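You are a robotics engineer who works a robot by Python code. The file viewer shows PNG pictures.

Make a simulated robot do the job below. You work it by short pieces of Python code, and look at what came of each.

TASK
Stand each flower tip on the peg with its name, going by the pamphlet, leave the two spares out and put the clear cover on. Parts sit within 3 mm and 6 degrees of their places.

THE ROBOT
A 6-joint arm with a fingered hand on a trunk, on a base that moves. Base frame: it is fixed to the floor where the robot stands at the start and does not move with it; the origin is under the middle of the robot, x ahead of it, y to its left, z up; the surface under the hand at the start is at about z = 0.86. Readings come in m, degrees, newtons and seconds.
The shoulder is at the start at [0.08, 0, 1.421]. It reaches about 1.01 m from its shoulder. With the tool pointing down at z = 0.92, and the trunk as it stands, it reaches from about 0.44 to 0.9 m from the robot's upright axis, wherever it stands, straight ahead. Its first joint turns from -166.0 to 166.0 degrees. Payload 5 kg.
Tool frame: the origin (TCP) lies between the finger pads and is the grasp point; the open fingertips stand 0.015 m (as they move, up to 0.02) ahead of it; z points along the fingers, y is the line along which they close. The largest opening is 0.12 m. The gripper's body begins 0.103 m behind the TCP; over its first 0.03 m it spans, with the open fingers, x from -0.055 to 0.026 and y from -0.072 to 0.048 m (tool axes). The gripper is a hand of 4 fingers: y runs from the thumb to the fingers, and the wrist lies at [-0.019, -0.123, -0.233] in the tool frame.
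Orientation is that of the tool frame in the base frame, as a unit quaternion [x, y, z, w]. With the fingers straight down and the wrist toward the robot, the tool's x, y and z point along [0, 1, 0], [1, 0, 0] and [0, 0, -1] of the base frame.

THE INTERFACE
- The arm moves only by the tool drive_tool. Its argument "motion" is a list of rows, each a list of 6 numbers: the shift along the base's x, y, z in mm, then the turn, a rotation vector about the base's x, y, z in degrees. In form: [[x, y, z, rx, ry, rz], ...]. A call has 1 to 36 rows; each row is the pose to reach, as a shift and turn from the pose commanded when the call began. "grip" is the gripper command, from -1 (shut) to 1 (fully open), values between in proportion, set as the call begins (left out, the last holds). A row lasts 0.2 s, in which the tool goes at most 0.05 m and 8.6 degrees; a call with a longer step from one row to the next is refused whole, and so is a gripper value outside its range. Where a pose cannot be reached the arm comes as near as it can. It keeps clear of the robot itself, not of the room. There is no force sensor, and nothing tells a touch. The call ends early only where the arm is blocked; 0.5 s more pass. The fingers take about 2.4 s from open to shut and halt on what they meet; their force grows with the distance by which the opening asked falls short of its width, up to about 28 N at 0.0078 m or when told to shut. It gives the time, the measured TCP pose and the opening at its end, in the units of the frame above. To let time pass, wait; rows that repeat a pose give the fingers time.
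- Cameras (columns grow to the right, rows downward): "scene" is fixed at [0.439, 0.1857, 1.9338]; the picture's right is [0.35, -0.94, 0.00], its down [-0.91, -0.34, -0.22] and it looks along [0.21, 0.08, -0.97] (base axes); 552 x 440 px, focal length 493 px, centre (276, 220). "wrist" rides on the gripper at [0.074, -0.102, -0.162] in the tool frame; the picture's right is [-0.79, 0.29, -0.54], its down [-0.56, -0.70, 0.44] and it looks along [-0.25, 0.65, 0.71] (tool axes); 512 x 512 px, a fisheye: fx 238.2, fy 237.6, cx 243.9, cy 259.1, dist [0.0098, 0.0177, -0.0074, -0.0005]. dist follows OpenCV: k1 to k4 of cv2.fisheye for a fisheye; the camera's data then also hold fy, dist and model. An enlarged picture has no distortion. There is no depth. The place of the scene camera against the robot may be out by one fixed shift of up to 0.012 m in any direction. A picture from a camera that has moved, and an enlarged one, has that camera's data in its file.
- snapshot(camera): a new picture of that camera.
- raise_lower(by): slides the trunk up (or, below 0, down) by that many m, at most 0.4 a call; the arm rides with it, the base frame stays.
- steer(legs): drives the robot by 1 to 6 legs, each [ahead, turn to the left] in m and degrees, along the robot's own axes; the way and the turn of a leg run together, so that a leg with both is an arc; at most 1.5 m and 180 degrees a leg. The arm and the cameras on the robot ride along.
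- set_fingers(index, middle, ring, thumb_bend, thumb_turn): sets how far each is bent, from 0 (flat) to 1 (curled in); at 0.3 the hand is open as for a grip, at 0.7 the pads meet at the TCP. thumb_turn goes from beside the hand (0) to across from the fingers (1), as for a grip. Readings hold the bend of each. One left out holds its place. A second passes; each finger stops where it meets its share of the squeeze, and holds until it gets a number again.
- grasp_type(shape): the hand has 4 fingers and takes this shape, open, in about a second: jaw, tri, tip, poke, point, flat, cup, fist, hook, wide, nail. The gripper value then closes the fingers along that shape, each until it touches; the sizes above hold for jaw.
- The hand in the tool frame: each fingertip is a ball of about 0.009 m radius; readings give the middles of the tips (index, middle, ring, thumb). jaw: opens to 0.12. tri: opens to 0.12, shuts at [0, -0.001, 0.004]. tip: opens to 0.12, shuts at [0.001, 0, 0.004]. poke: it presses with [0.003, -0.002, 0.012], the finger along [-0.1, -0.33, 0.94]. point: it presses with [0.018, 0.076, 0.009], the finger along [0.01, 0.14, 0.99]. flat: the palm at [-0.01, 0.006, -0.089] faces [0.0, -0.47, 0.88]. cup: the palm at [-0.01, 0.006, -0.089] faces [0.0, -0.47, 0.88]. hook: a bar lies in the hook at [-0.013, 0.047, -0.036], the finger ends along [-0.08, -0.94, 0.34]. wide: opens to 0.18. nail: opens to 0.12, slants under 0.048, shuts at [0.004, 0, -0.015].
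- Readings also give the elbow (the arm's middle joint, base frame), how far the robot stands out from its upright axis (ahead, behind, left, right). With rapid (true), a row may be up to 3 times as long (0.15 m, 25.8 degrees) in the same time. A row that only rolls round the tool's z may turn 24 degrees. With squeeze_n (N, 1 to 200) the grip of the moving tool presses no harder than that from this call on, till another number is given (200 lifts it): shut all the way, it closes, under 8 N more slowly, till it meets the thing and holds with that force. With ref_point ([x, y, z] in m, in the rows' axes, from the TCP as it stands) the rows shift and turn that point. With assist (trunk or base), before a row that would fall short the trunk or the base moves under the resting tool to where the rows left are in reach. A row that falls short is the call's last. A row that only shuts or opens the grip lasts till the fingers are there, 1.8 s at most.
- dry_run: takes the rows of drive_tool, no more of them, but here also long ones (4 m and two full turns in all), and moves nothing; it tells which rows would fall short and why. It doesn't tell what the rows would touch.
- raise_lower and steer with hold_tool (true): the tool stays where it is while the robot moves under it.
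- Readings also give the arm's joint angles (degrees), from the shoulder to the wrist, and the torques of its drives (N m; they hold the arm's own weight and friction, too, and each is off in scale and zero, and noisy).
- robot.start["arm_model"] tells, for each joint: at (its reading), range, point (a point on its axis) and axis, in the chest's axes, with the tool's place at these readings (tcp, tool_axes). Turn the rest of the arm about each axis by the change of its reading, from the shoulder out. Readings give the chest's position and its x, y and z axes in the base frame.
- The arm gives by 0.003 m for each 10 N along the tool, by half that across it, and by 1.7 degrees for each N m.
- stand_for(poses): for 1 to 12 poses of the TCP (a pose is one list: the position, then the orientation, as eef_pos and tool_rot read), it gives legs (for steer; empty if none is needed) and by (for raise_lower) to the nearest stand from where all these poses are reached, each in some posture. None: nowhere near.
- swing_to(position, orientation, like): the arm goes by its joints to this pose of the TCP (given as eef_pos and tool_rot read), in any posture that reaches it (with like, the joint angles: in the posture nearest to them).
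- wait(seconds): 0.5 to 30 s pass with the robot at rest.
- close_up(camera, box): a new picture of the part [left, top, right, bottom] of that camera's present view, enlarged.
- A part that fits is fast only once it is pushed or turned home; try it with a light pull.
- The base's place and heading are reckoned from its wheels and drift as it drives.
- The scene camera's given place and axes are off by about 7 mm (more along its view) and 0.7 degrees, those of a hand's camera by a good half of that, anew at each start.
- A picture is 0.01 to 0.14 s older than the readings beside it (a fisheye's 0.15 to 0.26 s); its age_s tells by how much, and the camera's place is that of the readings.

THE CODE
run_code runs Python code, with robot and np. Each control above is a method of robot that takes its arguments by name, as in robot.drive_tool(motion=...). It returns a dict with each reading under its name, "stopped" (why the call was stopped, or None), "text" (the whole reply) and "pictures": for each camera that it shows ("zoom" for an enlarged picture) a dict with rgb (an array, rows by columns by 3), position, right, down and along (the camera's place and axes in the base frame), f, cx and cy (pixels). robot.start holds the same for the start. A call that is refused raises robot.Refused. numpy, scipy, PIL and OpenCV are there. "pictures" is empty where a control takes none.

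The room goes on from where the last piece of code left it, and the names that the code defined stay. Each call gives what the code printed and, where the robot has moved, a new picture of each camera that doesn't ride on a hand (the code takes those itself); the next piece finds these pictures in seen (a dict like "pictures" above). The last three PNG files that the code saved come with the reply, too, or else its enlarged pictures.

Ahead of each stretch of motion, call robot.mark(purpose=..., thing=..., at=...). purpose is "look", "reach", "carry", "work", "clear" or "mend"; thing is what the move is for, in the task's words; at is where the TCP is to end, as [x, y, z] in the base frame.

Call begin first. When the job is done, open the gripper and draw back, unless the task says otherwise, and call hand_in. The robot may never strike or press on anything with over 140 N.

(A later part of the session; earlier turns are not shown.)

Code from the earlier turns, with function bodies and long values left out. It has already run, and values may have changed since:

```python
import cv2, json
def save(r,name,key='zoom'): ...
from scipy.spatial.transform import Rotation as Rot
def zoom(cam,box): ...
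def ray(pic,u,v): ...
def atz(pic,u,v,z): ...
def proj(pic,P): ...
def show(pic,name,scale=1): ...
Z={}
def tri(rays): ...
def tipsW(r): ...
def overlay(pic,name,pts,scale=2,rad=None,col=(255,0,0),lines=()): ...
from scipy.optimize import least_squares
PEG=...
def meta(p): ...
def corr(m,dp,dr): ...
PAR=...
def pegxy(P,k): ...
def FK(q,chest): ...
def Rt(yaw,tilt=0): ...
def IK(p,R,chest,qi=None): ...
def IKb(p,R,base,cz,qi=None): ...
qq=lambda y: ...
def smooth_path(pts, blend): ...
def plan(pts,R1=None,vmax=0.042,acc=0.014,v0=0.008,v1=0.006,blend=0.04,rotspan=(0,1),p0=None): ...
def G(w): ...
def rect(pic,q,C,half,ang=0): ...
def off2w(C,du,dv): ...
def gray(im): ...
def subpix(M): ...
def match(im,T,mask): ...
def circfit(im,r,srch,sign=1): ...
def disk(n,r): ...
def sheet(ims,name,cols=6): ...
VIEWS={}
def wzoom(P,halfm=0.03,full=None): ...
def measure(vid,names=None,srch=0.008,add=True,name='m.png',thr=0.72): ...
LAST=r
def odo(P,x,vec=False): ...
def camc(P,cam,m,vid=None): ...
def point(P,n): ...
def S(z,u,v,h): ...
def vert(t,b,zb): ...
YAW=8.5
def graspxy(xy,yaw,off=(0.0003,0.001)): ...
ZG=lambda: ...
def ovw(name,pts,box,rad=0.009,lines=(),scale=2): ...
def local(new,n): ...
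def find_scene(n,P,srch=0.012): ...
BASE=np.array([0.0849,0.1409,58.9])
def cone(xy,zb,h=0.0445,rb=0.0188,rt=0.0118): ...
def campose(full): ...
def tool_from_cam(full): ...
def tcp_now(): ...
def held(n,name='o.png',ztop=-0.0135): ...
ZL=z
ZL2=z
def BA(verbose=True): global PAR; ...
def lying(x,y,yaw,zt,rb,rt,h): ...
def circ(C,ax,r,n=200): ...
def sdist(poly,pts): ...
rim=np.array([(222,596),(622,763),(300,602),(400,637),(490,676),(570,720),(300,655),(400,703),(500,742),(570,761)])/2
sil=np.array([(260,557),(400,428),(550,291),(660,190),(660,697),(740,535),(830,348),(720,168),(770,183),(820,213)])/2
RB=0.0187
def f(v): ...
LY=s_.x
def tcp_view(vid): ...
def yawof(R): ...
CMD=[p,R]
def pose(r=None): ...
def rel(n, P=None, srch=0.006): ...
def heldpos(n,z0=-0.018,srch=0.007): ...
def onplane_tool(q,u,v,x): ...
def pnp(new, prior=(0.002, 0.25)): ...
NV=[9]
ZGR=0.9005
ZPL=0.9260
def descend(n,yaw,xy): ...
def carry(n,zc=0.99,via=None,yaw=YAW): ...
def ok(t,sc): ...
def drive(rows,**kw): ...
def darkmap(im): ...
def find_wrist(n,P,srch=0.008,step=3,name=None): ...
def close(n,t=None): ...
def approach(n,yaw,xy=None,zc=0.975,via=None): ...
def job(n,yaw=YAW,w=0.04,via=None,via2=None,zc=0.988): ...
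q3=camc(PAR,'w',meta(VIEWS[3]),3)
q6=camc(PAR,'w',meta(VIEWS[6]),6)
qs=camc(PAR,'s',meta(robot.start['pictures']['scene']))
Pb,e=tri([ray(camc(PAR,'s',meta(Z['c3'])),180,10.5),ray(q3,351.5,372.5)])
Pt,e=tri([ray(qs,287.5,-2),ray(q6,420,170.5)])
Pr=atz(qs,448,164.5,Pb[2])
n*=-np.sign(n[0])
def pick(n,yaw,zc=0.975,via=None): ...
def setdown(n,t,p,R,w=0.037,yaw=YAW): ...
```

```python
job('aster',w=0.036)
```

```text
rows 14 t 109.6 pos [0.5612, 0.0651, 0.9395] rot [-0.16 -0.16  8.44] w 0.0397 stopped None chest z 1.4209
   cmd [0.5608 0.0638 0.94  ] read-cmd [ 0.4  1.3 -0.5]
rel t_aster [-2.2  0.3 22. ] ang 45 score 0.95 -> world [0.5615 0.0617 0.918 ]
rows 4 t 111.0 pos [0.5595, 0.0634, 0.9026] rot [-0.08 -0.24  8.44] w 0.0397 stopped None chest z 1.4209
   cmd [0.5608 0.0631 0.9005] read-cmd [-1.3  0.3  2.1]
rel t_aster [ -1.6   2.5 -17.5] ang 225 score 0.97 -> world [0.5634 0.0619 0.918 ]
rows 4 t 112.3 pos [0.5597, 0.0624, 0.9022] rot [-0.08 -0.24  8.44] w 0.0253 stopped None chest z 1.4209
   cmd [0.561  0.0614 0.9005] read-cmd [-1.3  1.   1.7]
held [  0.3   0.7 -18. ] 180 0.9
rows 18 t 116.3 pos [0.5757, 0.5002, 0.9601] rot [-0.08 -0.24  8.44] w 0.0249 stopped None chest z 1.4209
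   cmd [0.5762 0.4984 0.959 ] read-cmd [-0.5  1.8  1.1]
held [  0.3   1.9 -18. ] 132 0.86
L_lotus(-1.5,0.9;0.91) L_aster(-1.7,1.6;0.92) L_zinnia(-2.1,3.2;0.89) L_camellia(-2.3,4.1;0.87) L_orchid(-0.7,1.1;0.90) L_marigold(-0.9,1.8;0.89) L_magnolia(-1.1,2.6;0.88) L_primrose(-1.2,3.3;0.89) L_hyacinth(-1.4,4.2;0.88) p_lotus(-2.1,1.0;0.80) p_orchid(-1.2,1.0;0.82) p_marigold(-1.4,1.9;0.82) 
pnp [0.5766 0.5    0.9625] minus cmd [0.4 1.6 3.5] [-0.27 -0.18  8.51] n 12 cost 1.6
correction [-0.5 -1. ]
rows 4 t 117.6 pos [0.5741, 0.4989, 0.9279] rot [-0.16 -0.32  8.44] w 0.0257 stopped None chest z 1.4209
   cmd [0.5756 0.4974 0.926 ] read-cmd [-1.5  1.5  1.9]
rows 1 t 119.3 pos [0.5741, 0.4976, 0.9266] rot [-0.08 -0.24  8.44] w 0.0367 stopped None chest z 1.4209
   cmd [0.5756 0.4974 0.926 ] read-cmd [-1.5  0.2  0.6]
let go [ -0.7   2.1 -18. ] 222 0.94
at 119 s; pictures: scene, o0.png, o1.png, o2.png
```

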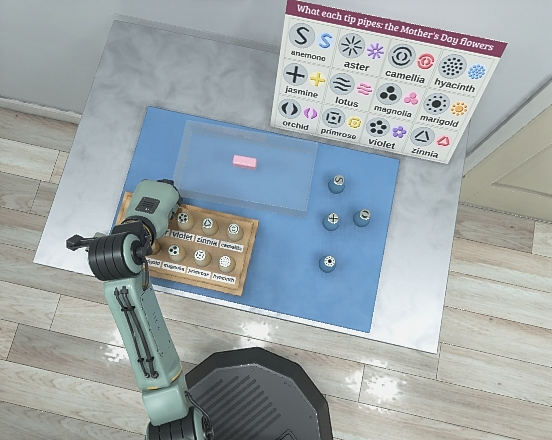

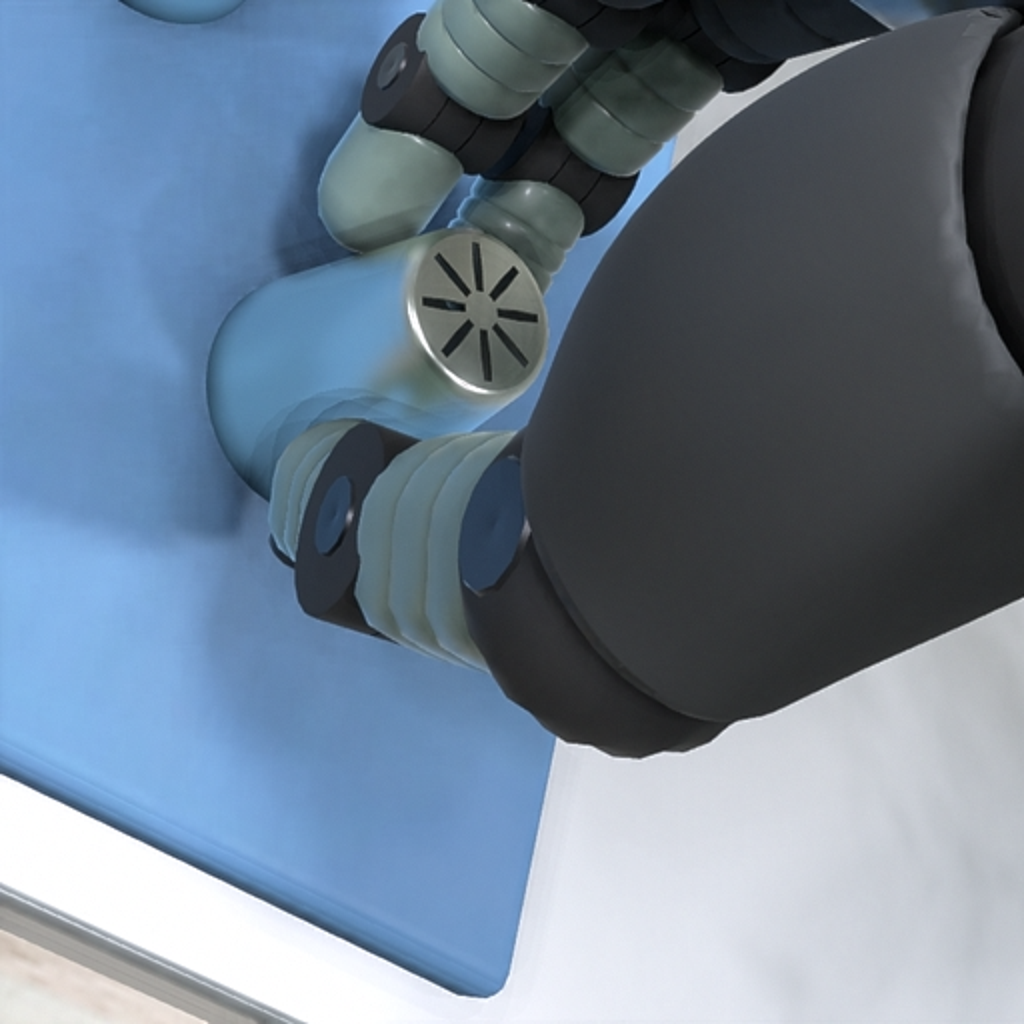

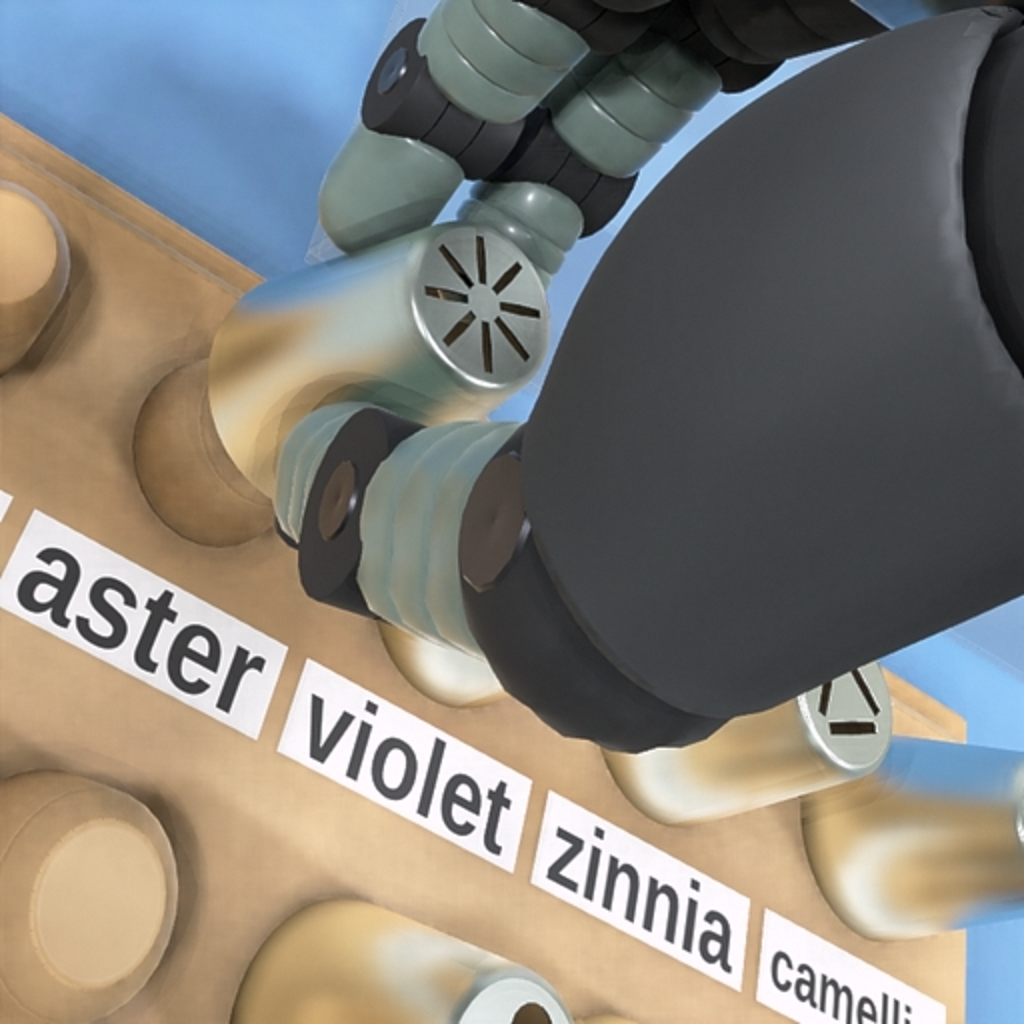

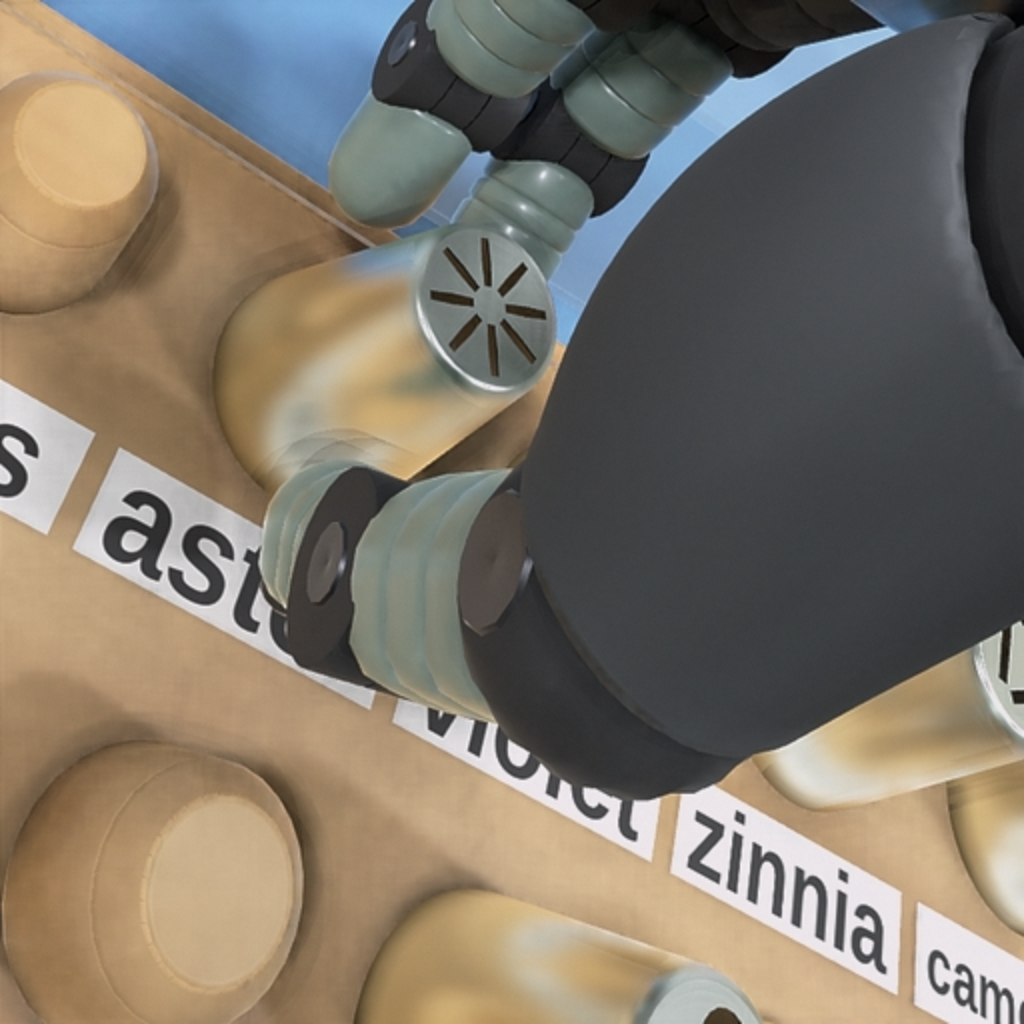

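```python
job('marigold',w=0.038)
```

```text
rows 14 t 122.6 pos [0.6139, 0.1293, 0.9402] rot [-0.08 -0.24  8.44] w 0.0437 stopped None chest z 1.4209
   cmd [0.6116 0.129  0.94  ] read-cmd [2.3 0.3 0.2]
rel t_marigold [-1.1  0.1 22. ] ang 120 score 0.98 -> world [0.6119 0.1279 0.918 ]
rows 4 t 123.7 pos [0.6107, 0.128, 0.8991] rot [-0.08 -0.24  8.44] w 0.0437 stopped None chest z 1.4209
   cmd [0.6115 0.1285 0.9005] read-cmd [-0.8 -0.5 -1.4]
rel t_marigold [ -0.4   1.3 -17.5] ang 240 score 0.98 -> world [0.6127 0.1284 0.918 ]
rows 1 t 125.2 pos [0.6107, 0.1281, 0.8992] rot [-0.08 -0.24  8.44] w 0.0234 stopped None chest z 1.4209
   cmd [0.6115 0.1285 0.9005] read-cmd [-0.8 -0.4 -1.3]
held [ -0.5   1.  -18. ] 36 0.97
rows 16 t 128.9 pos [0.5071, 0.4892, 0.9595] rot [-0.08 -0.24  8.44] w 0.0232 stopped None chest z 1.4209
   cmd [0.5072 0.488  0.959 ] read-cmd [-0.1  1.2  0.5]
held [  0.5   0.2 -18. ] 114 0.96
L_lotus(-0.6,-0.9;0.94) L_orchid(-0.5,-0.7;0.93) L_marigold(-0.6,-0.7;0.95) L_magnolia(-0.7,-0.6;0.93) L_primrose(-0.8,-0.4;0.95) L_hyacinth(-0.9,-0.1;0.93) p_lotus(-0.8,-0.9;0.76) p_orchid(-0.8,-0.9;0.82) 
pnp [0.508  0.4889 0.9596] minus cmd [0.8 0.9 0.6] [-0.15 -0.17  8.55] n 8 cost 0.5
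correction [-0.6 -0.5]
rows 4 t 130.2 pos [0.5076, 0.4879, 0.9278] rot [-0.08 -0.24  8.44] w 0.0238 stopped None chest z 1.4209
   cmd [0.5066 0.4876 0.926 ] read-cmd [1.  0.3 1.8]
rows 1 t 131.7 pos [0.5076, 0.488, 0.9281] rot [-0.08 -0.24  8.44] w 0.038 stopped None chest z 1.4209
   cmd [0.5066 0.4876 0.926 ] read-cmd [1.  0.4 2.1]
let go [  1.3  -0.7 -18. ] 114 0.96
at 132 s; pictures: scene, o0.png, o1.png, o2.png
```

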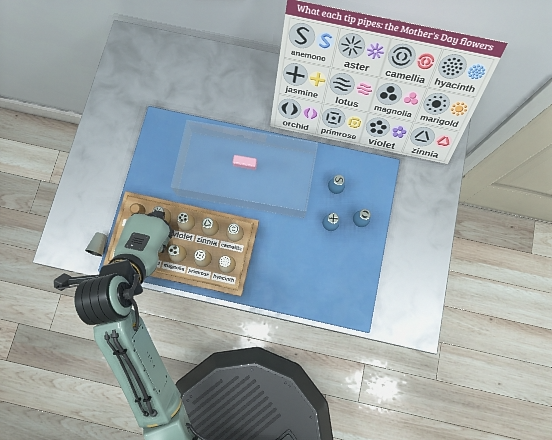

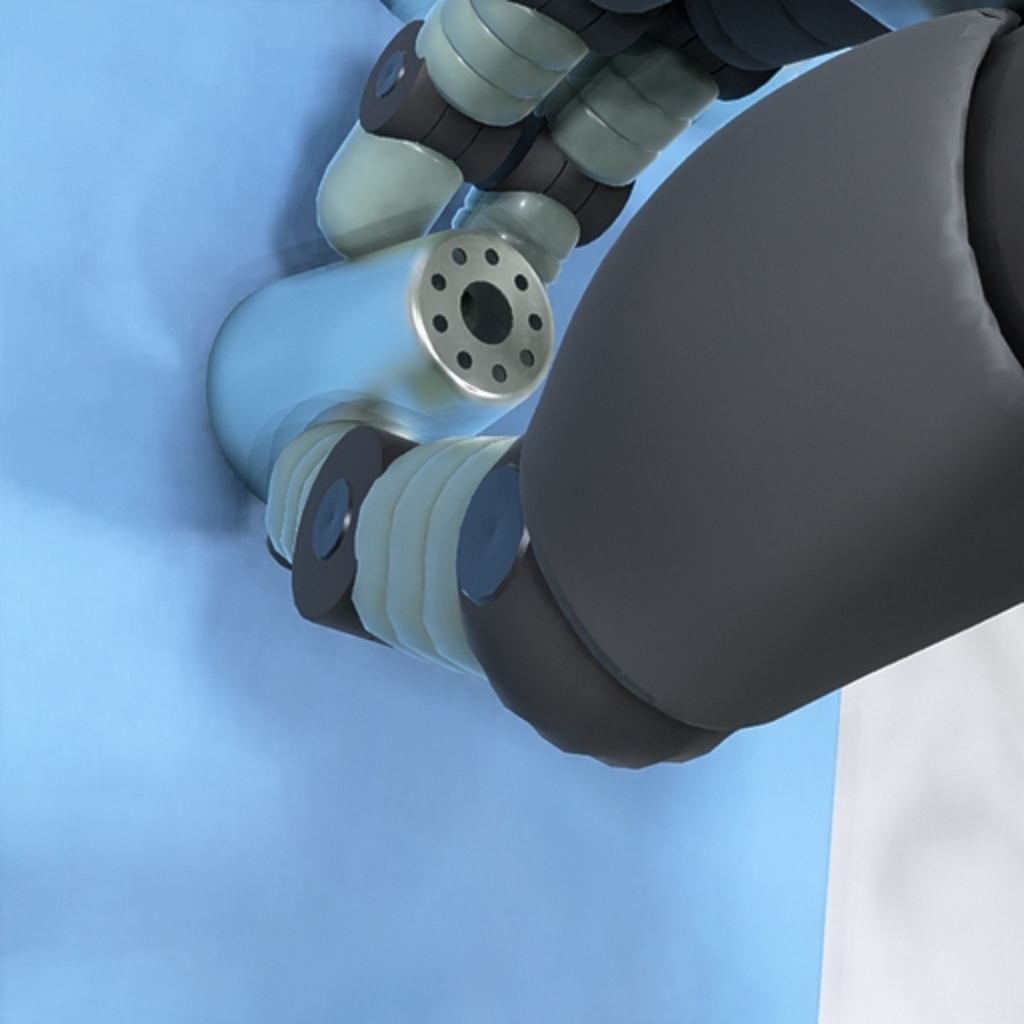

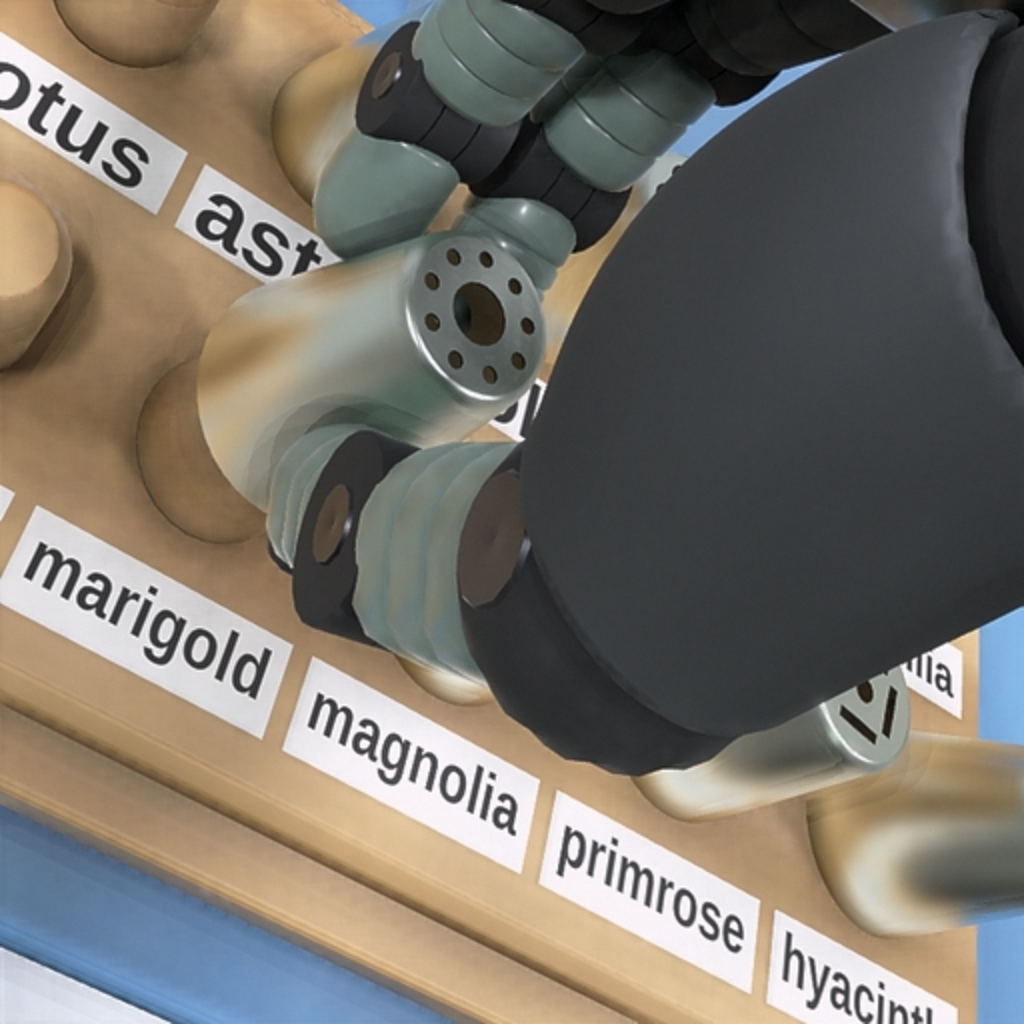

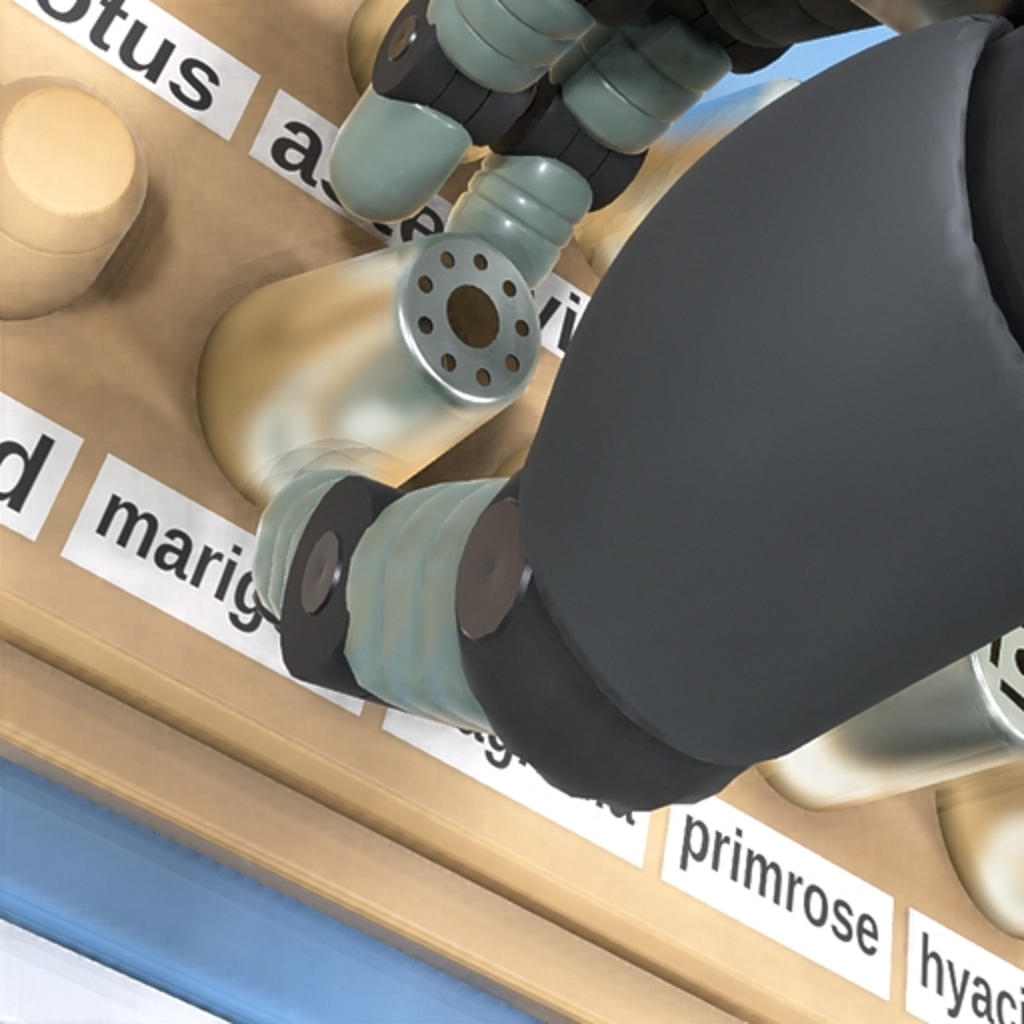

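```python
vid=NV[0]; NV[0]+=1; new=measure(vid,name=None,srch=0.005); VL=vid; sd=BA(False); print({k:PAR[k].round(4) for k in('ztop','zmat','zpeg','zlab','board','w_p','w_r')})
Z['ly']=zoom('scene',[55,210,147,283]); show(Z['ly'],'a.png',2)
full=VIEWS[vid]; q=camc(PAR,'w',meta(full)); u,v=proj(q,np.array([0.47,0.61,0.88]))[0]; print(u,v)
ZL3=zoom('wrist',[max(0,round(u-50)),round(v-50),max(0,round(u-50))+100,round(v+50)]); show(ZL3,'b.png',2)
```

```text
L_lotus(-1.2,0.4;0.95) L_orchid(-1.2,0.4;0.94) L_primrose(-1.2,0.4;0.96) L_hyacinth(-1.2,0.5;0.95) p_lotus(-1.2,0.4;0.76) p_orchid(-1.4,0.3;0.80) 
{'ztop': array([0.9184]), 'zmat': array([0.8743]), 'zpeg': array([0.9239]), 'zlab': array([0.8998]), 'board': array([0.5501, 0.4403, 0.1499, 0.0699, 0.054 ]), 'w_p': array([-0.0006, -0.0054,  0.0091]), 'w_r': array([-0.0025, -0.0068,  0.0004])}
96.51367760231363 269.83015773077835
at 132 s; pictures: a.png, b.png
```

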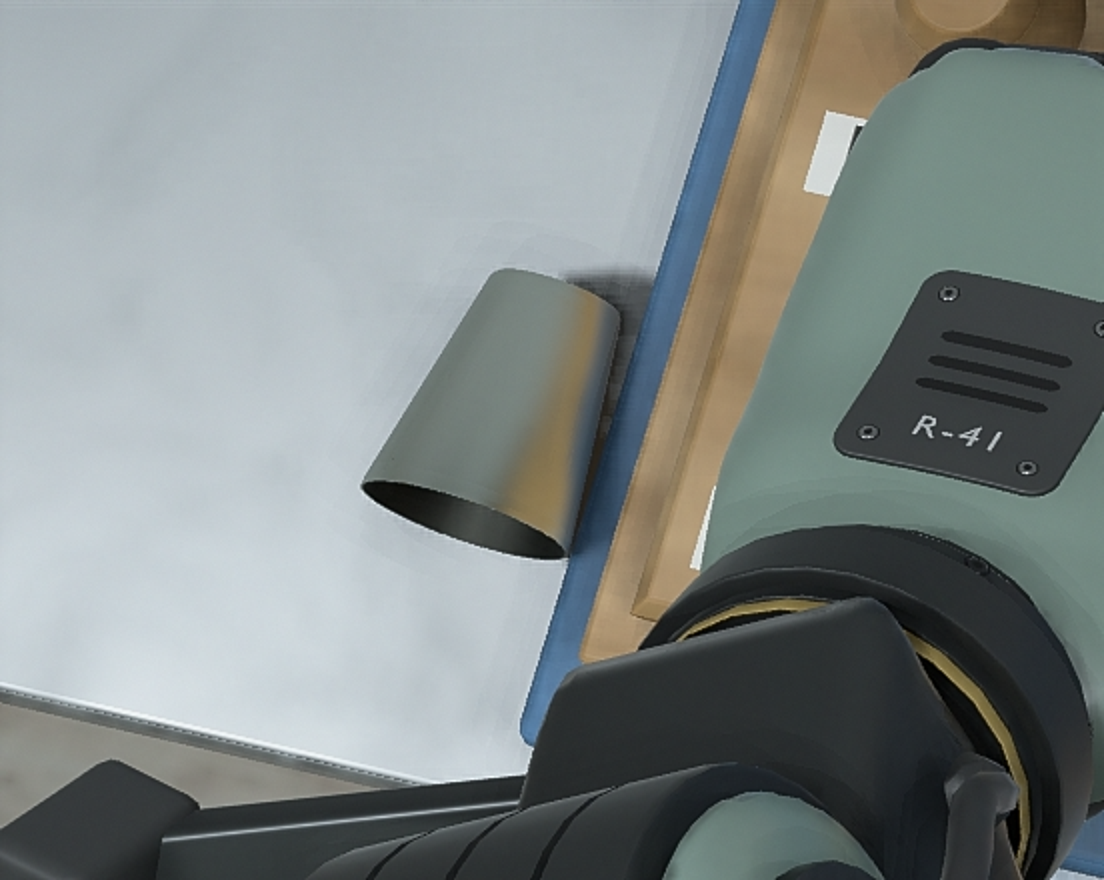

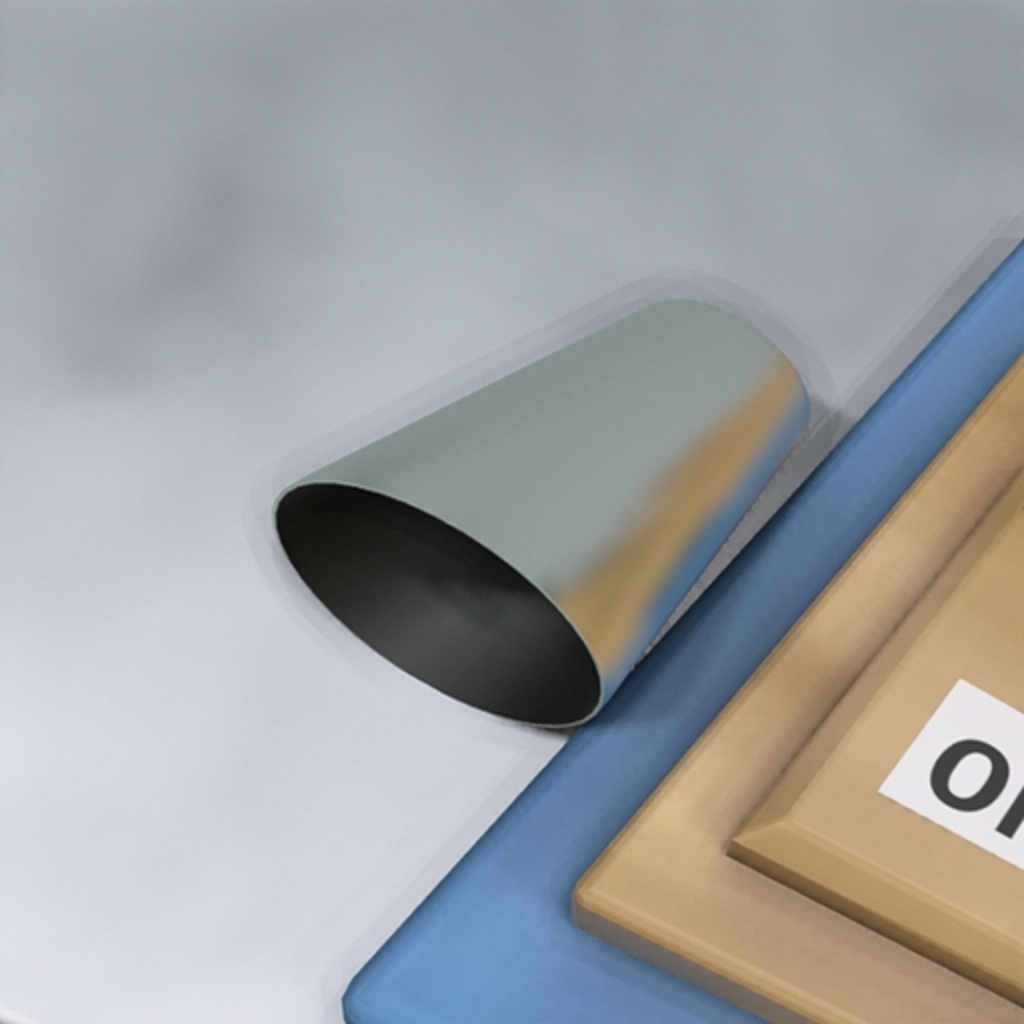

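```python
qA=camc(PAR,'w',meta(ZL2),6); qB=camc(PAR,'w',meta(ZL3),VL); qC=camc(PAR,'s',meta(Z['ly']))
data=[(qA,rim,sil,1.0),
(qB,np.array([(276,515),(320,482),(400,503),(500,561),(570,625),(602,690),(560,728),(480,706),(400,667),(320,599)])/2,np.array([(400,434),(530,367),(640,312),(690,299),(760,333),(805,392),(775,477),(700,571),(640,650)])/2,1.0),
(qC,np.array([(362,487),(400,480),(470,494),(540,526),(568,552),(530,558),(460,543),(400,517)])/2,np.array([(400,417),(450,341),(485,285),(515,268),(570,281),(610,302),(612,360),(592,445),(578,510)])/2,1.5)]
def f(v):
    x,y,yaw,zt,rt,h,rb=v; B,ax=lying(x,y,yaw,zt,rb,rt,h); r=[]
    for q,ri,si,w in data:
        c1=proj(q,circ(B,ax,rb)); c2=proj(q,circ(B+ax*(h-0.0006),ax,rt)); hull=cv2.convexHull(np.r_[c1,c2].astype(np.float32))[:,0]
        r+=[w*sdist(c1,ri),w*sdist(hull,si)]
    return np.concatenate(r)
st=[1e-4,1e-4,2e-3,1e-4,1e-4,1e-4,1e-4]
s_=least_squares(f,[*LY,RB],x_scale=[.001,.001,.02,.001,.001,.001,.001],jac=lambda v:np.array([(f(v+np.eye(7)[i]*d)-f(v-np.eye(7)[i]*d))/(2*d) for i,d in enumerate(st)]).T)
print(s_.x.round(4),np.degrees(s_.x[2]),s_.fun.round(1)); LY=s_.x
def tri3(name,obs):
    P,e=tri([ray(q,u/2,v/2) for q,u,v in obs]); print(name,P.round(4),np.round(e,4)); return P
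qI=camc(PAR,'s',meta(Z['I'])); qA1=camc(PAR,'w',meta(ZL),6)
P1=tri3('board outer FL top',[(qB,577,899),(qI,101,597),(qA1,708,752)])
P2=tri3('step FL foot',[(qB,726,854),(qI,152,554),(qA1,810,707)])
P3=tri3('mat FL',[(qB,346,1000),(qI,44,676),(qA1,553,828)])
for q,pts in ((qB,[(1020,245),(830,449),(660,636),(500,804)]),(qC,[(738,0),(655,290),(575,555)])):
    print('mat edge',[atz(q,u/2,v/2,PAR['zmat'][0]-0.001).round(4) for u,v in pts])
print('table front',[atz(qC,u/2,v/2,LY[3]).round(4) for u,v in [(0,685),(420,778)]])
print('table left',[atz(qs,u,v,LY[3]).round(4) for u,v in [(34,262),(114,17)]])
```

```text
[0.4507 0.6129 0.1376 0.8526 0.0124 0.047  0.0198] 7.884057361023448 [-13.1   0.4   1.6   4.3   6.3   9.6  -6.1  -6.2  -6.2  -4.6 -10.8  -9.9
  -8.4  -7.6  14.2  14.   14.7  -1.1   1.7   5.8  15.1  -3.1  -6.2  -7.6
  -9.4 -10.4   0.6  10.3  12.5  16.9   8.3   7.8   7.4  -3.3  -8.3 -11.4
 -11.9  -8.4  -6.8   4.7  -2.5  -5.2  -3.2  -0.8   3.6   3.    5.4   5.4
   7.8   8.4   3.4   1.4   0.8  -3.5  -1.3  -0.6]
board outer FL top [0.4363 0.576  0.8867] [0.0005 0.0004 0.0001]
step FL foot [0.4463 0.5682 0.8936] [0.0007 0.0006 0.0002]
mat FL [0.4199 0.5861 0.8697] [0.0002 0.0002 0.0001]
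mat edge [array([0.5389, 0.6043, 0.8733]), array([0.4956, 0.5983, 0.8733]), array([0.4645, 0.5936, 0.8733]), array([0.4411, 0.5907, 0.8733])]
mat edge [array([0.5576, 0.6073, 0.8733]), array([0.5025, 0.598 , 0.8733]), array([0.4529, 0.5903, 0.8733])]
table front [array([0.3935, 0.6857, 0.8526]), array([0.4059, 0.6066, 0.8526])]
table left [array([0.3871, 0.7341, 0.8526]), array([1.0064, 0.8326, 0.8526])]
at 132 s; pictures: none, as the robot has not moved
```

```python
data=data[1:]
s_=least_squares(f,[0.452,0.61,0.1,0.865,0.0113,0.045,RB],x_scale=[.001,.001,.02,.001,.001,.001,.001],jac=lambda v:np.array([(f(v+np.eye(7)[i]*d)-f(v-np.eye(7)[i]*d))/(2*d) for i,d in enumerate(st)]).T)
print(s_.x.round(4),np.degrees(s_.x[2]),s_.fun.round(1)); LY=s_.x
B,ax=lying(*LY[:4],LY[6],LY[4],LY[5]); print(B,ax)
q=dict(qB); q['rgb']=ZL3['rgb']; overlay(q,'b.png',[],lines=[circ(B,ax,LY[6]),circ(B+ax*LY[5],ax,LY[4])])
```

```text
[0.4516 0.6096 0.1167 0.8598 0.0119 0.0453 0.0187] 6.683585056701132 [ 1.1 -0.2  1.2  1.6  0.8  0.1 -1.   1.7  0.5  1.1  0.4  0.   0.4 -0.3
 -0.1  0.5 -1.9  0.   0.5 -0.3 -0.5 -3.3 -1.6  0.1 -0.7 -2.8 -1.7 -2.1
 -0.2  0.1  0.5 -0.7  0.2  0.2  0.7  0.1]
[0.45157693 0.60961519 0.87831567] [ 0.98231358  0.11511002 -0.14768115]
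at 132 s; pictures: b.png
```

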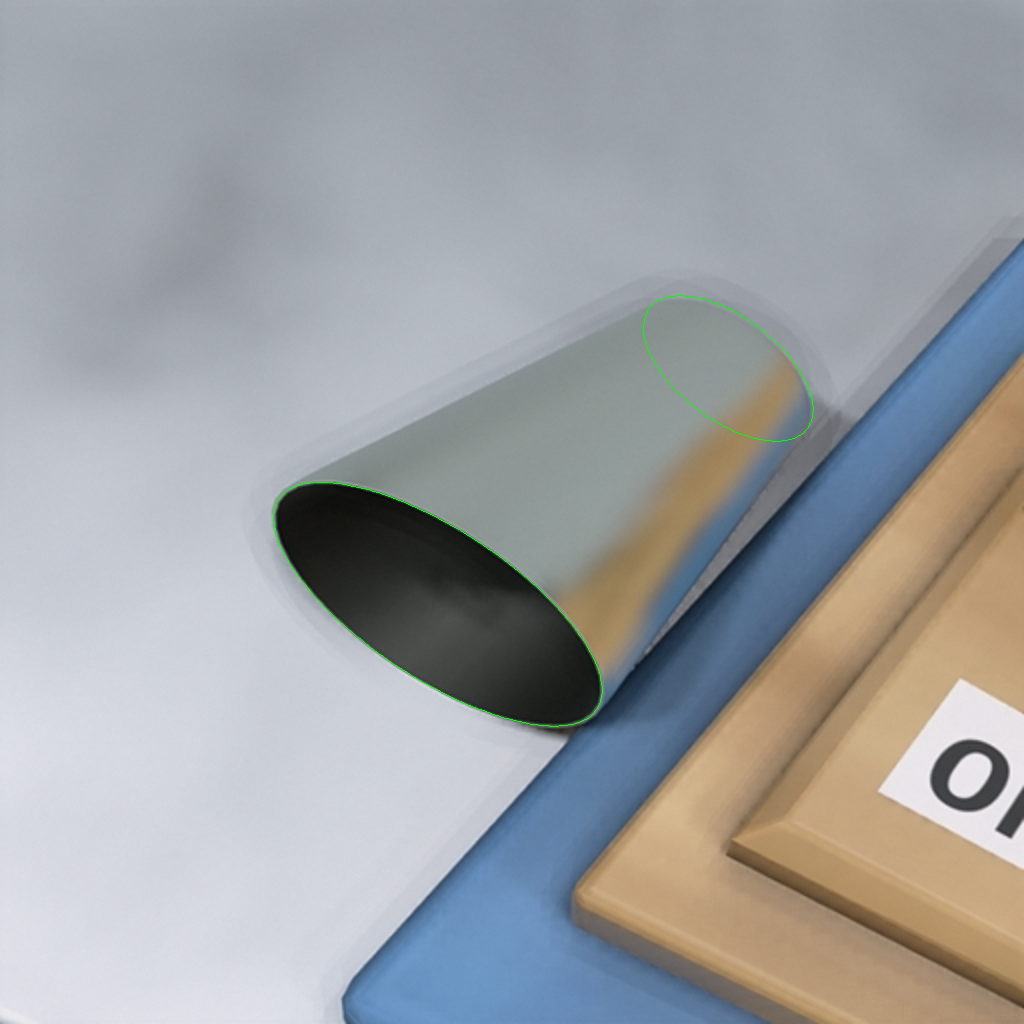

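```python
ZT=0.861; RBc,RTc,HC=0.0187,0.0117,0.0452
B0,AX0=lying(LY[0]+0.0,LY[1]-0.0003,LY[2],ZT,RBc,RTc,HC)
def Rgr(alpha,psi,rho,dy=0):
    # alpha: heading of the cone's narrow end; psi: lean toward it; rho: thumb side raised
    a=np.radians(alpha); h=np.array([np.cos(a),np.sin(a),0]); c=np.array([-np.sin(a),np.cos(a),0])
    return (Rot.from_rotvec(-h*np.radians(rho))*Rot.from_rotvec(c*np.radians(psi))).as_matrix()@Rt(alpha+90+dy)
def spheres(w):
    d=(w-0.0228)/2; L={}
    for n,x in(('i',0.0115),('m',-0.011)):
        L[n+'tip']=((x,0.0205+d,0.0045),0.0093); L[n+'dip']=((x,0.0325+0.85*d,-0.0085),0.0125); L[n+'pip']=((x,0.047+0.5*d,-0.0356),0.014); L[n+'mcp']=((x*1.2,0.03,-0.08),0.018)
    L['ttip']=((0,-0.0215-d,0.003),0.0103); L['tip_']=((0,-0.035-0.8*d,-0.0195),0.0135); L['tmcp']=((0,-0.043-0.5*d,-0.0535),0.017); L['tbase']=((0,-0.05,-0.09),0.026)
    L['rpip']=((-0.038,0.04,-0.04),0.015); L['rdip']=((-0.036,0.01,-0.045),0.013); L['palm1']=((0.0,0,-0.12),0.03); L['palm2']=((-0.03,0,-0.12),0.03); L['cam']=((0.074,-0.102,-0.162),0.025); L['wrist']=((-0.019,-0.123,-0.233),0.06)
    return {k:(np.array(a),r) for k,(a,r) in L.items()}
ba=PAR['board'][2]; bx=np.array([np.cos(ba),np.sin(ba)]); by=np.array([-np.sin(ba),np.cos(ba)]); bc=PAR['board'][:2]
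def boxd(P,c,hx,hy,z0,z1):
    l=np.array([(P[:2]-c)@bx,(P[:2]-c)@by,P[2]-(z0+z1)/2]); q=np.abs(l)-[hx,hy,(z1-z0)/2]; return np.linalg.norm(np.maximum(q,0))+min(q.max(),0)
def fromcorner(P,lx,ly): return np.array(P[:2])+bx*lx/2-by*ly/2
OBST={'table':(fromcorner([0.387,0.728],0.63,0.85),0.315,0.425,ZT-0.03,ZT),'mat':(fromcorner([0.4199,0.5875],0.39,0.58),0.195,0.29,ZT,0.8743),'ledge':(fromcorner([0.4358,0.5765],0.168,0.303),0.084,0.1515,0.87,0.891),'step':(fromcorner([0.4463,0.5685],0.149,0.285),0.0745,0.1425,0.87,0.9)}
def clear(p,R,w,extra=()):
    out=[]
    for k,(a,r) in spheres(w).items():
        P=p+R@a
        for n,o in OBST.items(): out.append((boxd(P,*o)-r,k,n))
        for n in('orchid','lotus','marigold','aster'):
            top=0.924 if n in('orchid','lotus') else 0.945; dd=np.array([np.linalg.norm(P[:2]-pegxy(PAR,n))-0.014,P[2]-top]); out.append((np.linalg.norm(np.maximum(dd,0))+min(dd.max(),0)-r,k,n))
    out.sort(); return [(round(a*1000,1),b,c) for a,b,c in out[:4]]
def conegap(p,R,w,B,ax):
    o={}
    for k in('itip','mtip','ttip'):
        a,r=spheres(w)[k]; d=p+R@a-B; s=d@ax; rad=d-s*ax; rr=RBc+(RTc-RBc)*s/HC; o[k]=(round((np.linalg.norm(rad)-rr)*0.988*1000-r*1000,1),round(s*1000),round(np.degrees(np.arcsin(rad[2]/np.linalg.norm(rad)))))
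    return o
al=np.degrees(LY[2]); h0=np.array([np.cos(LY[2]),np.sin(LY[2]),0]); c0=np.array([-h0[1],h0[0],0])
for rho,dz,dc,w in [(26,0.0095,0.004,0.027),(28,0.010,0.004,0.027),(30,0.0105,0.004,0.027)]:
    R=Rgr(al,0,rho,-8); p=B0+AX0*0.019+[0,0,dz]+c0*dc
    print(rho,p.round(4),'closed',conegap(p,R,w,B0,AX0),clear(p,R,w)); print('    open',conegap(p,R,w+0.009,B0,AX0),clear(p,R,w+0.009))
    for cz in(1.42,1.52): q,e=IKb(p,R,BASE,cz); print('    ',cz,q.round(0),round(e,4))
for a2 in (0,-20,-40):
    apex=B0+h0*0.12; hh=np.array([np.cos(np.radians(a2)),np.sin(np.radians(a2)),0]); p=apex-hh*0.1; p[2]=0.88; qi=None; print('alpha',a2,p.round(3))
    for psi in(30,0,-30,-69):
        q,e=IKb(p,Rgr(a2,psi,0),BASE,1.42,qi); qi=q; print('   ',psi,q.round(0),round(e,4),clear(p+[0,0,0.004 if psi<0 else 0],Rgr(a2,psi,0),0.03)[:3])
```

```text
26 [0.4698 0.6155 0.8861] closed {'itip': (np.float64(-1.9), 12, -15), 'mtip': (np.float64(-2.1), 33, -4), 'ttip': (np.float64(-2.5), 13, 41)} [(np.float64(1.2), 'itip', 'table'), (np.float64(1.3), 'ttip', 'ledge'), (np.float64(2.6), 'mtip', 'table'), (np.float64(4.6), 'idip', 'table')]
    open {'itip': (np.float64(2.5), 13, -16), 'mtip': (np.float64(2.2), 34, -8), 'ttip': (np.float64(1.5), 12, 39)} [(np.float64(-1.7), 'ttip', 'ledge'), (np.float64(-0.7), 'itip', 'table'), (np.float64(0.6), 'mtip', 'table'), (np.float64(3.0), 'idip', 'table')]
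     1.42 [  10.   23.    0.   88.    5. -101.  -40.] 0.0
     1.52 [ 10.  21.   0.  74.   5. -85. -41.] 0.0
28 [0.4698 0.6155 0.8866] closed {'itip': (np.float64(-2.3), 12, -15), 'mtip': (np.float64(-2.5), 33, -4), 'ttip': (np.float64(-1.9), 13, 44)} [(np.float64(1.0), 'itip', 'table'), (np.float64(1.9), 'ttip', 'ledge'), (np.float64(2.5), 'mtip', 'table'), (np.float64(3.9), 'idip', 'table')]
    open {'itip': (np.float64(2.1), 13, -17), 'mtip': (np.float64(1.7), 34, -8), 'ttip': (np.float64(2.1), 12, 41)} [(np.float64(-1.1), 'itip', 'table'), (np.float64(-0.6), 'ttip', 'ledge'), (np.float64(0.4), 'mtip', 'table'), (np.float64(2.1), 'idip', 'table')]
     1.42 [   9.   24.    0.   87.    3. -102.  -39.] 0.0
     1.52 [  9.  22.   0.  73.   3. -86. -40.] 0.0
30 [0.4698 0.6155 0.8871] closed {'itip': (np.float64(-2.8), 12, -16), 'mtip': (np.float64(-3.0), 33, -5), 'ttip': (np.float64(-1.2), 13, 46)} [(np.float64(0.9), 'itip', 'table'), (np.float64(2.5), 'mtip', 'table'), (np.float64(2.6), 'ttip', 'ledge'), (np.float64(3.2), 'idip', 'table')]
    open {'itip': (np.float64(1.6), 13, -18), 'mtip': (np.float64(1.2), 34, -9), 'ttip': (np.float64(2.8), 12, 43)} [(np.float64(-1.3), 'itip', 'table'), (np.float64(0.2), 'mtip', 'table'), (np.float64(0.6), 'ttip', 'ledge'), (np.float64(1.3), 'idip', 'table')]
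     1.42 [   9.   25.    0.   85.    2. -102.  -39.] 0.0
     1.52 [  9.  23.   0.  71.   2. -87. -40.] 0.0
alpha 0 [0.471 0.623 0.88 ]
    30 [ 28.  27.   0.  70.  46. -96. -43.] 0.0 [(np.float64(-7.2), 'tip_', 'ledge'), (np.float64(-5.9), 'ttip', 'mat'), (np.float64(-1.9), 'tip_', 'step')]
    0 [ 20.  14.   0.  96.  28. -85. -47.] 0.0 [(np.float64(-6.3), 'ttip', 'mat'), (np.float64(-4.3), 'tip_', 'ledge'), (np.float64(-0.4), 'tip_', 'step')]
    -30 [  9.   1.   0. 108.   5. -64. -51.] 0.0 [(np.float64(-2.7), 'ttip', 'mat'), (np.float64(-2.4), 'tip_', 'ledge'), (np.float64(1.0), 'tip_', 'step')]
    -69 [ -6.  -8.   0. 100. -54. -32. -19.] 0.0 [(np.float64(-7.2), 'tip_', 'ledge'), (np.float64(-1.3), 'ttip', 'mat'), (np.float64(1.4), 'itip', 'table')]
alpha -20 [0.477 0.657 0.88 ]
    30 [ 25.  20.   0.  79.  43. -83. -25.] 0.0 [(np.float64(0.3), 'mtip', 'table'), (np.float64(6.1), 'ttip', 'table'), (np.float64(8.4), 'mdip', 'table')]
    0 [ 14.  13.   0.  97.  15. -76. -24.] 0.0 [(np.float64(5.2), 'itip', 'table'), (np.float64(5.2), 'mtip', 'table'), (np.float64(5.7), 'ttip', 'table')]
    -30 [ -1.   7.   0. 101. -18. -66. -20.] 0.0 [(np.float64(4.1), 'itip', 'table'), (np.float64(10.1), 'ttip', 'table'), (np.float64(12.1), 'idip', 'table')]
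    -69 [-16.   6.   0.  84. -70. -58.   2.] 0.0 [(np.float64(1.4), 'itip', 'table'), (np.float64(2.8), 'idip', 'table'), (np.float64(11.0), 'ipip', 'table')]
alpha -40 [0.494 0.688 0.88 ]
    30 [ 22.  16.   0.  86.  34. -70.  -5.] 0.0 [(np.float64(0.3), 'mtip', 'table'), (np.float64(6.1), 'ttip', 'table'), (np.float64(8.4), 'mdip', 'table')]
    0 [  8.  16.   0.  94.  -0. -72.   1.] 0.0 [(np.float64(5.2), 'itip', 'table'), (np.float64(5.2), 'mtip', 'table'), (np.float64(5.7), 'ttip', 'table')]
    -30 [ -6.  17.   0.  87. -34. -73.   5.] 0.0 [(np.float64(4.1), 'itip', 'table'), (np.float64(10.1), 'ttip', 'table'), (np.float64(12.1), 'idip', 'table')]
    -69 [-17.  24.   0.  58. -75. -76.  17.] 0.0 [(np.float64(1.4), 'itip', 'table'), (np.float64(2.8), 'idip', 'table'), (np.float64(11.4), 'ipip', 'table')]
at 132 s; pictures: none, as the robot has not moved
```

```python
def clear(p,R,w,k_=3):
    out=[]
    for k,(a,r) in spheres(w).items():
        P=p+R@a
        for n,o in OBST.items(): out.append((boxd(P,*o)-r,k,n))
        for n in PEG:
            top=0.924 if n in BARE else 0.945; dd=np.array([np.linalg.norm(P[:2]-pegxy(PAR,n))-0.014,P[2]-top]); out.append((np.linalg.norm(np.maximum(dd,0))+min(dd.max(),0)-r,k,n))
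    out=[o for o in out if o[2] not in IGN]; out.sort(); return [(round(float(a)*1000,1),b,c) for a,b,c in out[:k_]]
BARE={'orchid','lotus'}; IGN=set()
def pathclear(rows,w):
    p,R=pose()
    for l in rows:
        l=np.array(l); pp=p+l[:3]/1000; print(pp.round(3),clear(pp,(Rot.from_rotvec(np.radians(l[3:]))*R).as_matrix(),w,2))
R1=Rgr(al,0,28,-5); P1=B0+AX0*0.0195+[0,0,0.0102]+c0*0.0042
print(conegap(P1,R1,0.0265,B0,AX0),conegap(P1+[0,0,0.0015],R1,0.038,B0,AX0),clear(P1+[0,0,0.0015],R1,0.038))
up=np.array([0,0,np.cos(np.radians(20))])+c0*np.sin(np.radians(20)); p,R=pose()
rows=plan([[p[0],p[1],0.98],P1+up*0.085,P1+up*0.035],R1,blend=[0.02,0.035],rotspan=(0.17,0.88),vmax=0.03)
pathclear(rows,0.038); print(robot.dry_run(motion=rows)['text'])
```

```text
{'itip': (np.float64(-3.0), 11, -15), 'mtip': (np.float64(-2.0), 33, -5), 'ttip': (np.float64(-1.6), 15, 45)} {'itip': (np.float64(2.2), 11, -14), 'mtip': (np.float64(3.2), 34, -6), 'ttip': (np.float64(4.6), 14, 43)} [(0.3, 'ttip', 'ledge'), (0.3, 'itip', 'table'), (1.2, 'mtip', 'table')]
[0.507 0.488 0.932] [(5.8, 'ttip', 'marigold'), (5.9, 'itip', 'marigold')]
[0.507 0.488 0.942] [(5.8, 'ttip', 'marigold'), (5.9, 'itip', 'marigold')]
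[0.507 0.488 0.956] [(7.1, 'itip', 'marigold'), (7.5, 'mtip', 'marigold')]
[0.506 0.49  0.971] [(16.4, 'mtip', 'marigold'), (17.0, 'itip', 'marigold')]
[0.503 0.502 0.978] [(22.0, 'mtip', 'marigold'), (26.5, 'ttip', 'marigold')]
[0.499 0.517 0.977] [(25.6, 'mtip', 'marigold'), (29.8, 'ttip', 'marigold')]
[0.495 0.532 0.976] [(34.2, 'itip', 'orchid'), (34.8, 'ttip', 'marigold')]
[0.492 0.547 0.975] [(34.6, 'itip', 'orchid'), (34.7, 'mtip', 'orchid')]
[0.488 0.562 0.974] [(36.1, 'mtip', 'orchid'), (40.5, 'itip', 'orchid')]
[0.484 0.576 0.972] [(43.0, 'mtip', 'orchid'), (46.5, 'ttip', 'orchid')]
[0.48  0.591 0.971] [(49.3, 'ttip', 'orchid'), (54.1, 'mtip', 'orchid')]
[0.477 0.606 0.97 ] [(54.2, 'ttip', 'orchid'), (65.6, 'mtip', 'step')]
[0.473 0.621 0.968] [(60.5, 'ttip', 'orchid'), (69.2, 'ttip', 'step')]
[0.469 0.633 0.96 ] [(63.1, 'ttip', 'orchid'), (67.0, 'ttip', 'step')]
[0.468 0.636 0.947] [(58.5, 'ttip', 'step'), (58.5, 'ttip', 'orchid')]
[0.468 0.634 0.937] [(48.8, 'ttip', 'step'), (49.2, 'itip', 'table')]
[0.468 0.631 0.929] [(40.8, 'ttip', 'step'), (41.2, 'itip', 'table')]
[0.469 0.629 0.923] [(35.0, 'ttip', 'step'), (35.4, 'itip', 'table')]
[0.469 0.628 0.92 ] [(31.3, 'ttip', 'step'), (31.7, 'itip', 'table')]
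every row is in reach
fingertips at the last pose, as now bent (base frame): [[0.457, 0.651, 0.904], [0.48, 0.651, 0.904], [0.498, 0.652, 0.985], [0.47, 0.601, 0.931]]
at 132 s; pictures: scene
```

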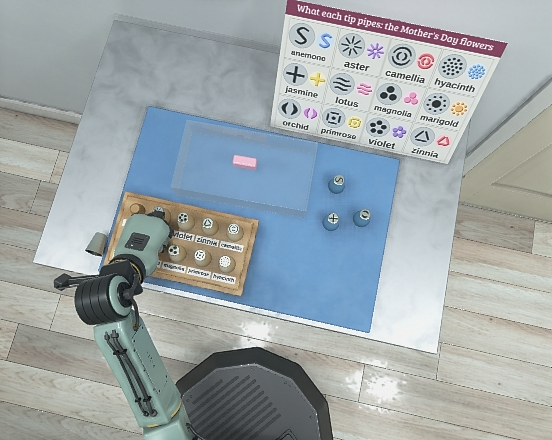

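```python
robot.mark(purpose='mend',thing='lotus tip',at=P1.tolist())
r=drive(rows)
def conelines(B,ax): return [circ(B,ax,RBc,60),circ(B+ax*(HC-0.0006),ax,RTc,60)]
z=ovw('o1.png',tipsW(LAST)[[0,1,3]],[165,245,315,395],lines=conelines(B0,AX0))
full=robot.snapshot(camera='wrist')['pictures']['wrist']; show(full,'w.png',2)
```

```text
rows 19 t 135.8 pos [0.4696, 0.6291, 0.919] rot [-24.22  19.3   89.68] w 0.0383 stopped None chest z 1.4209
   cmd [0.4688 0.6276 0.9196] read-cmd [ 0.8  1.5 -0.6]
at 136 s; pictures: scene, o1.png, w.png
```

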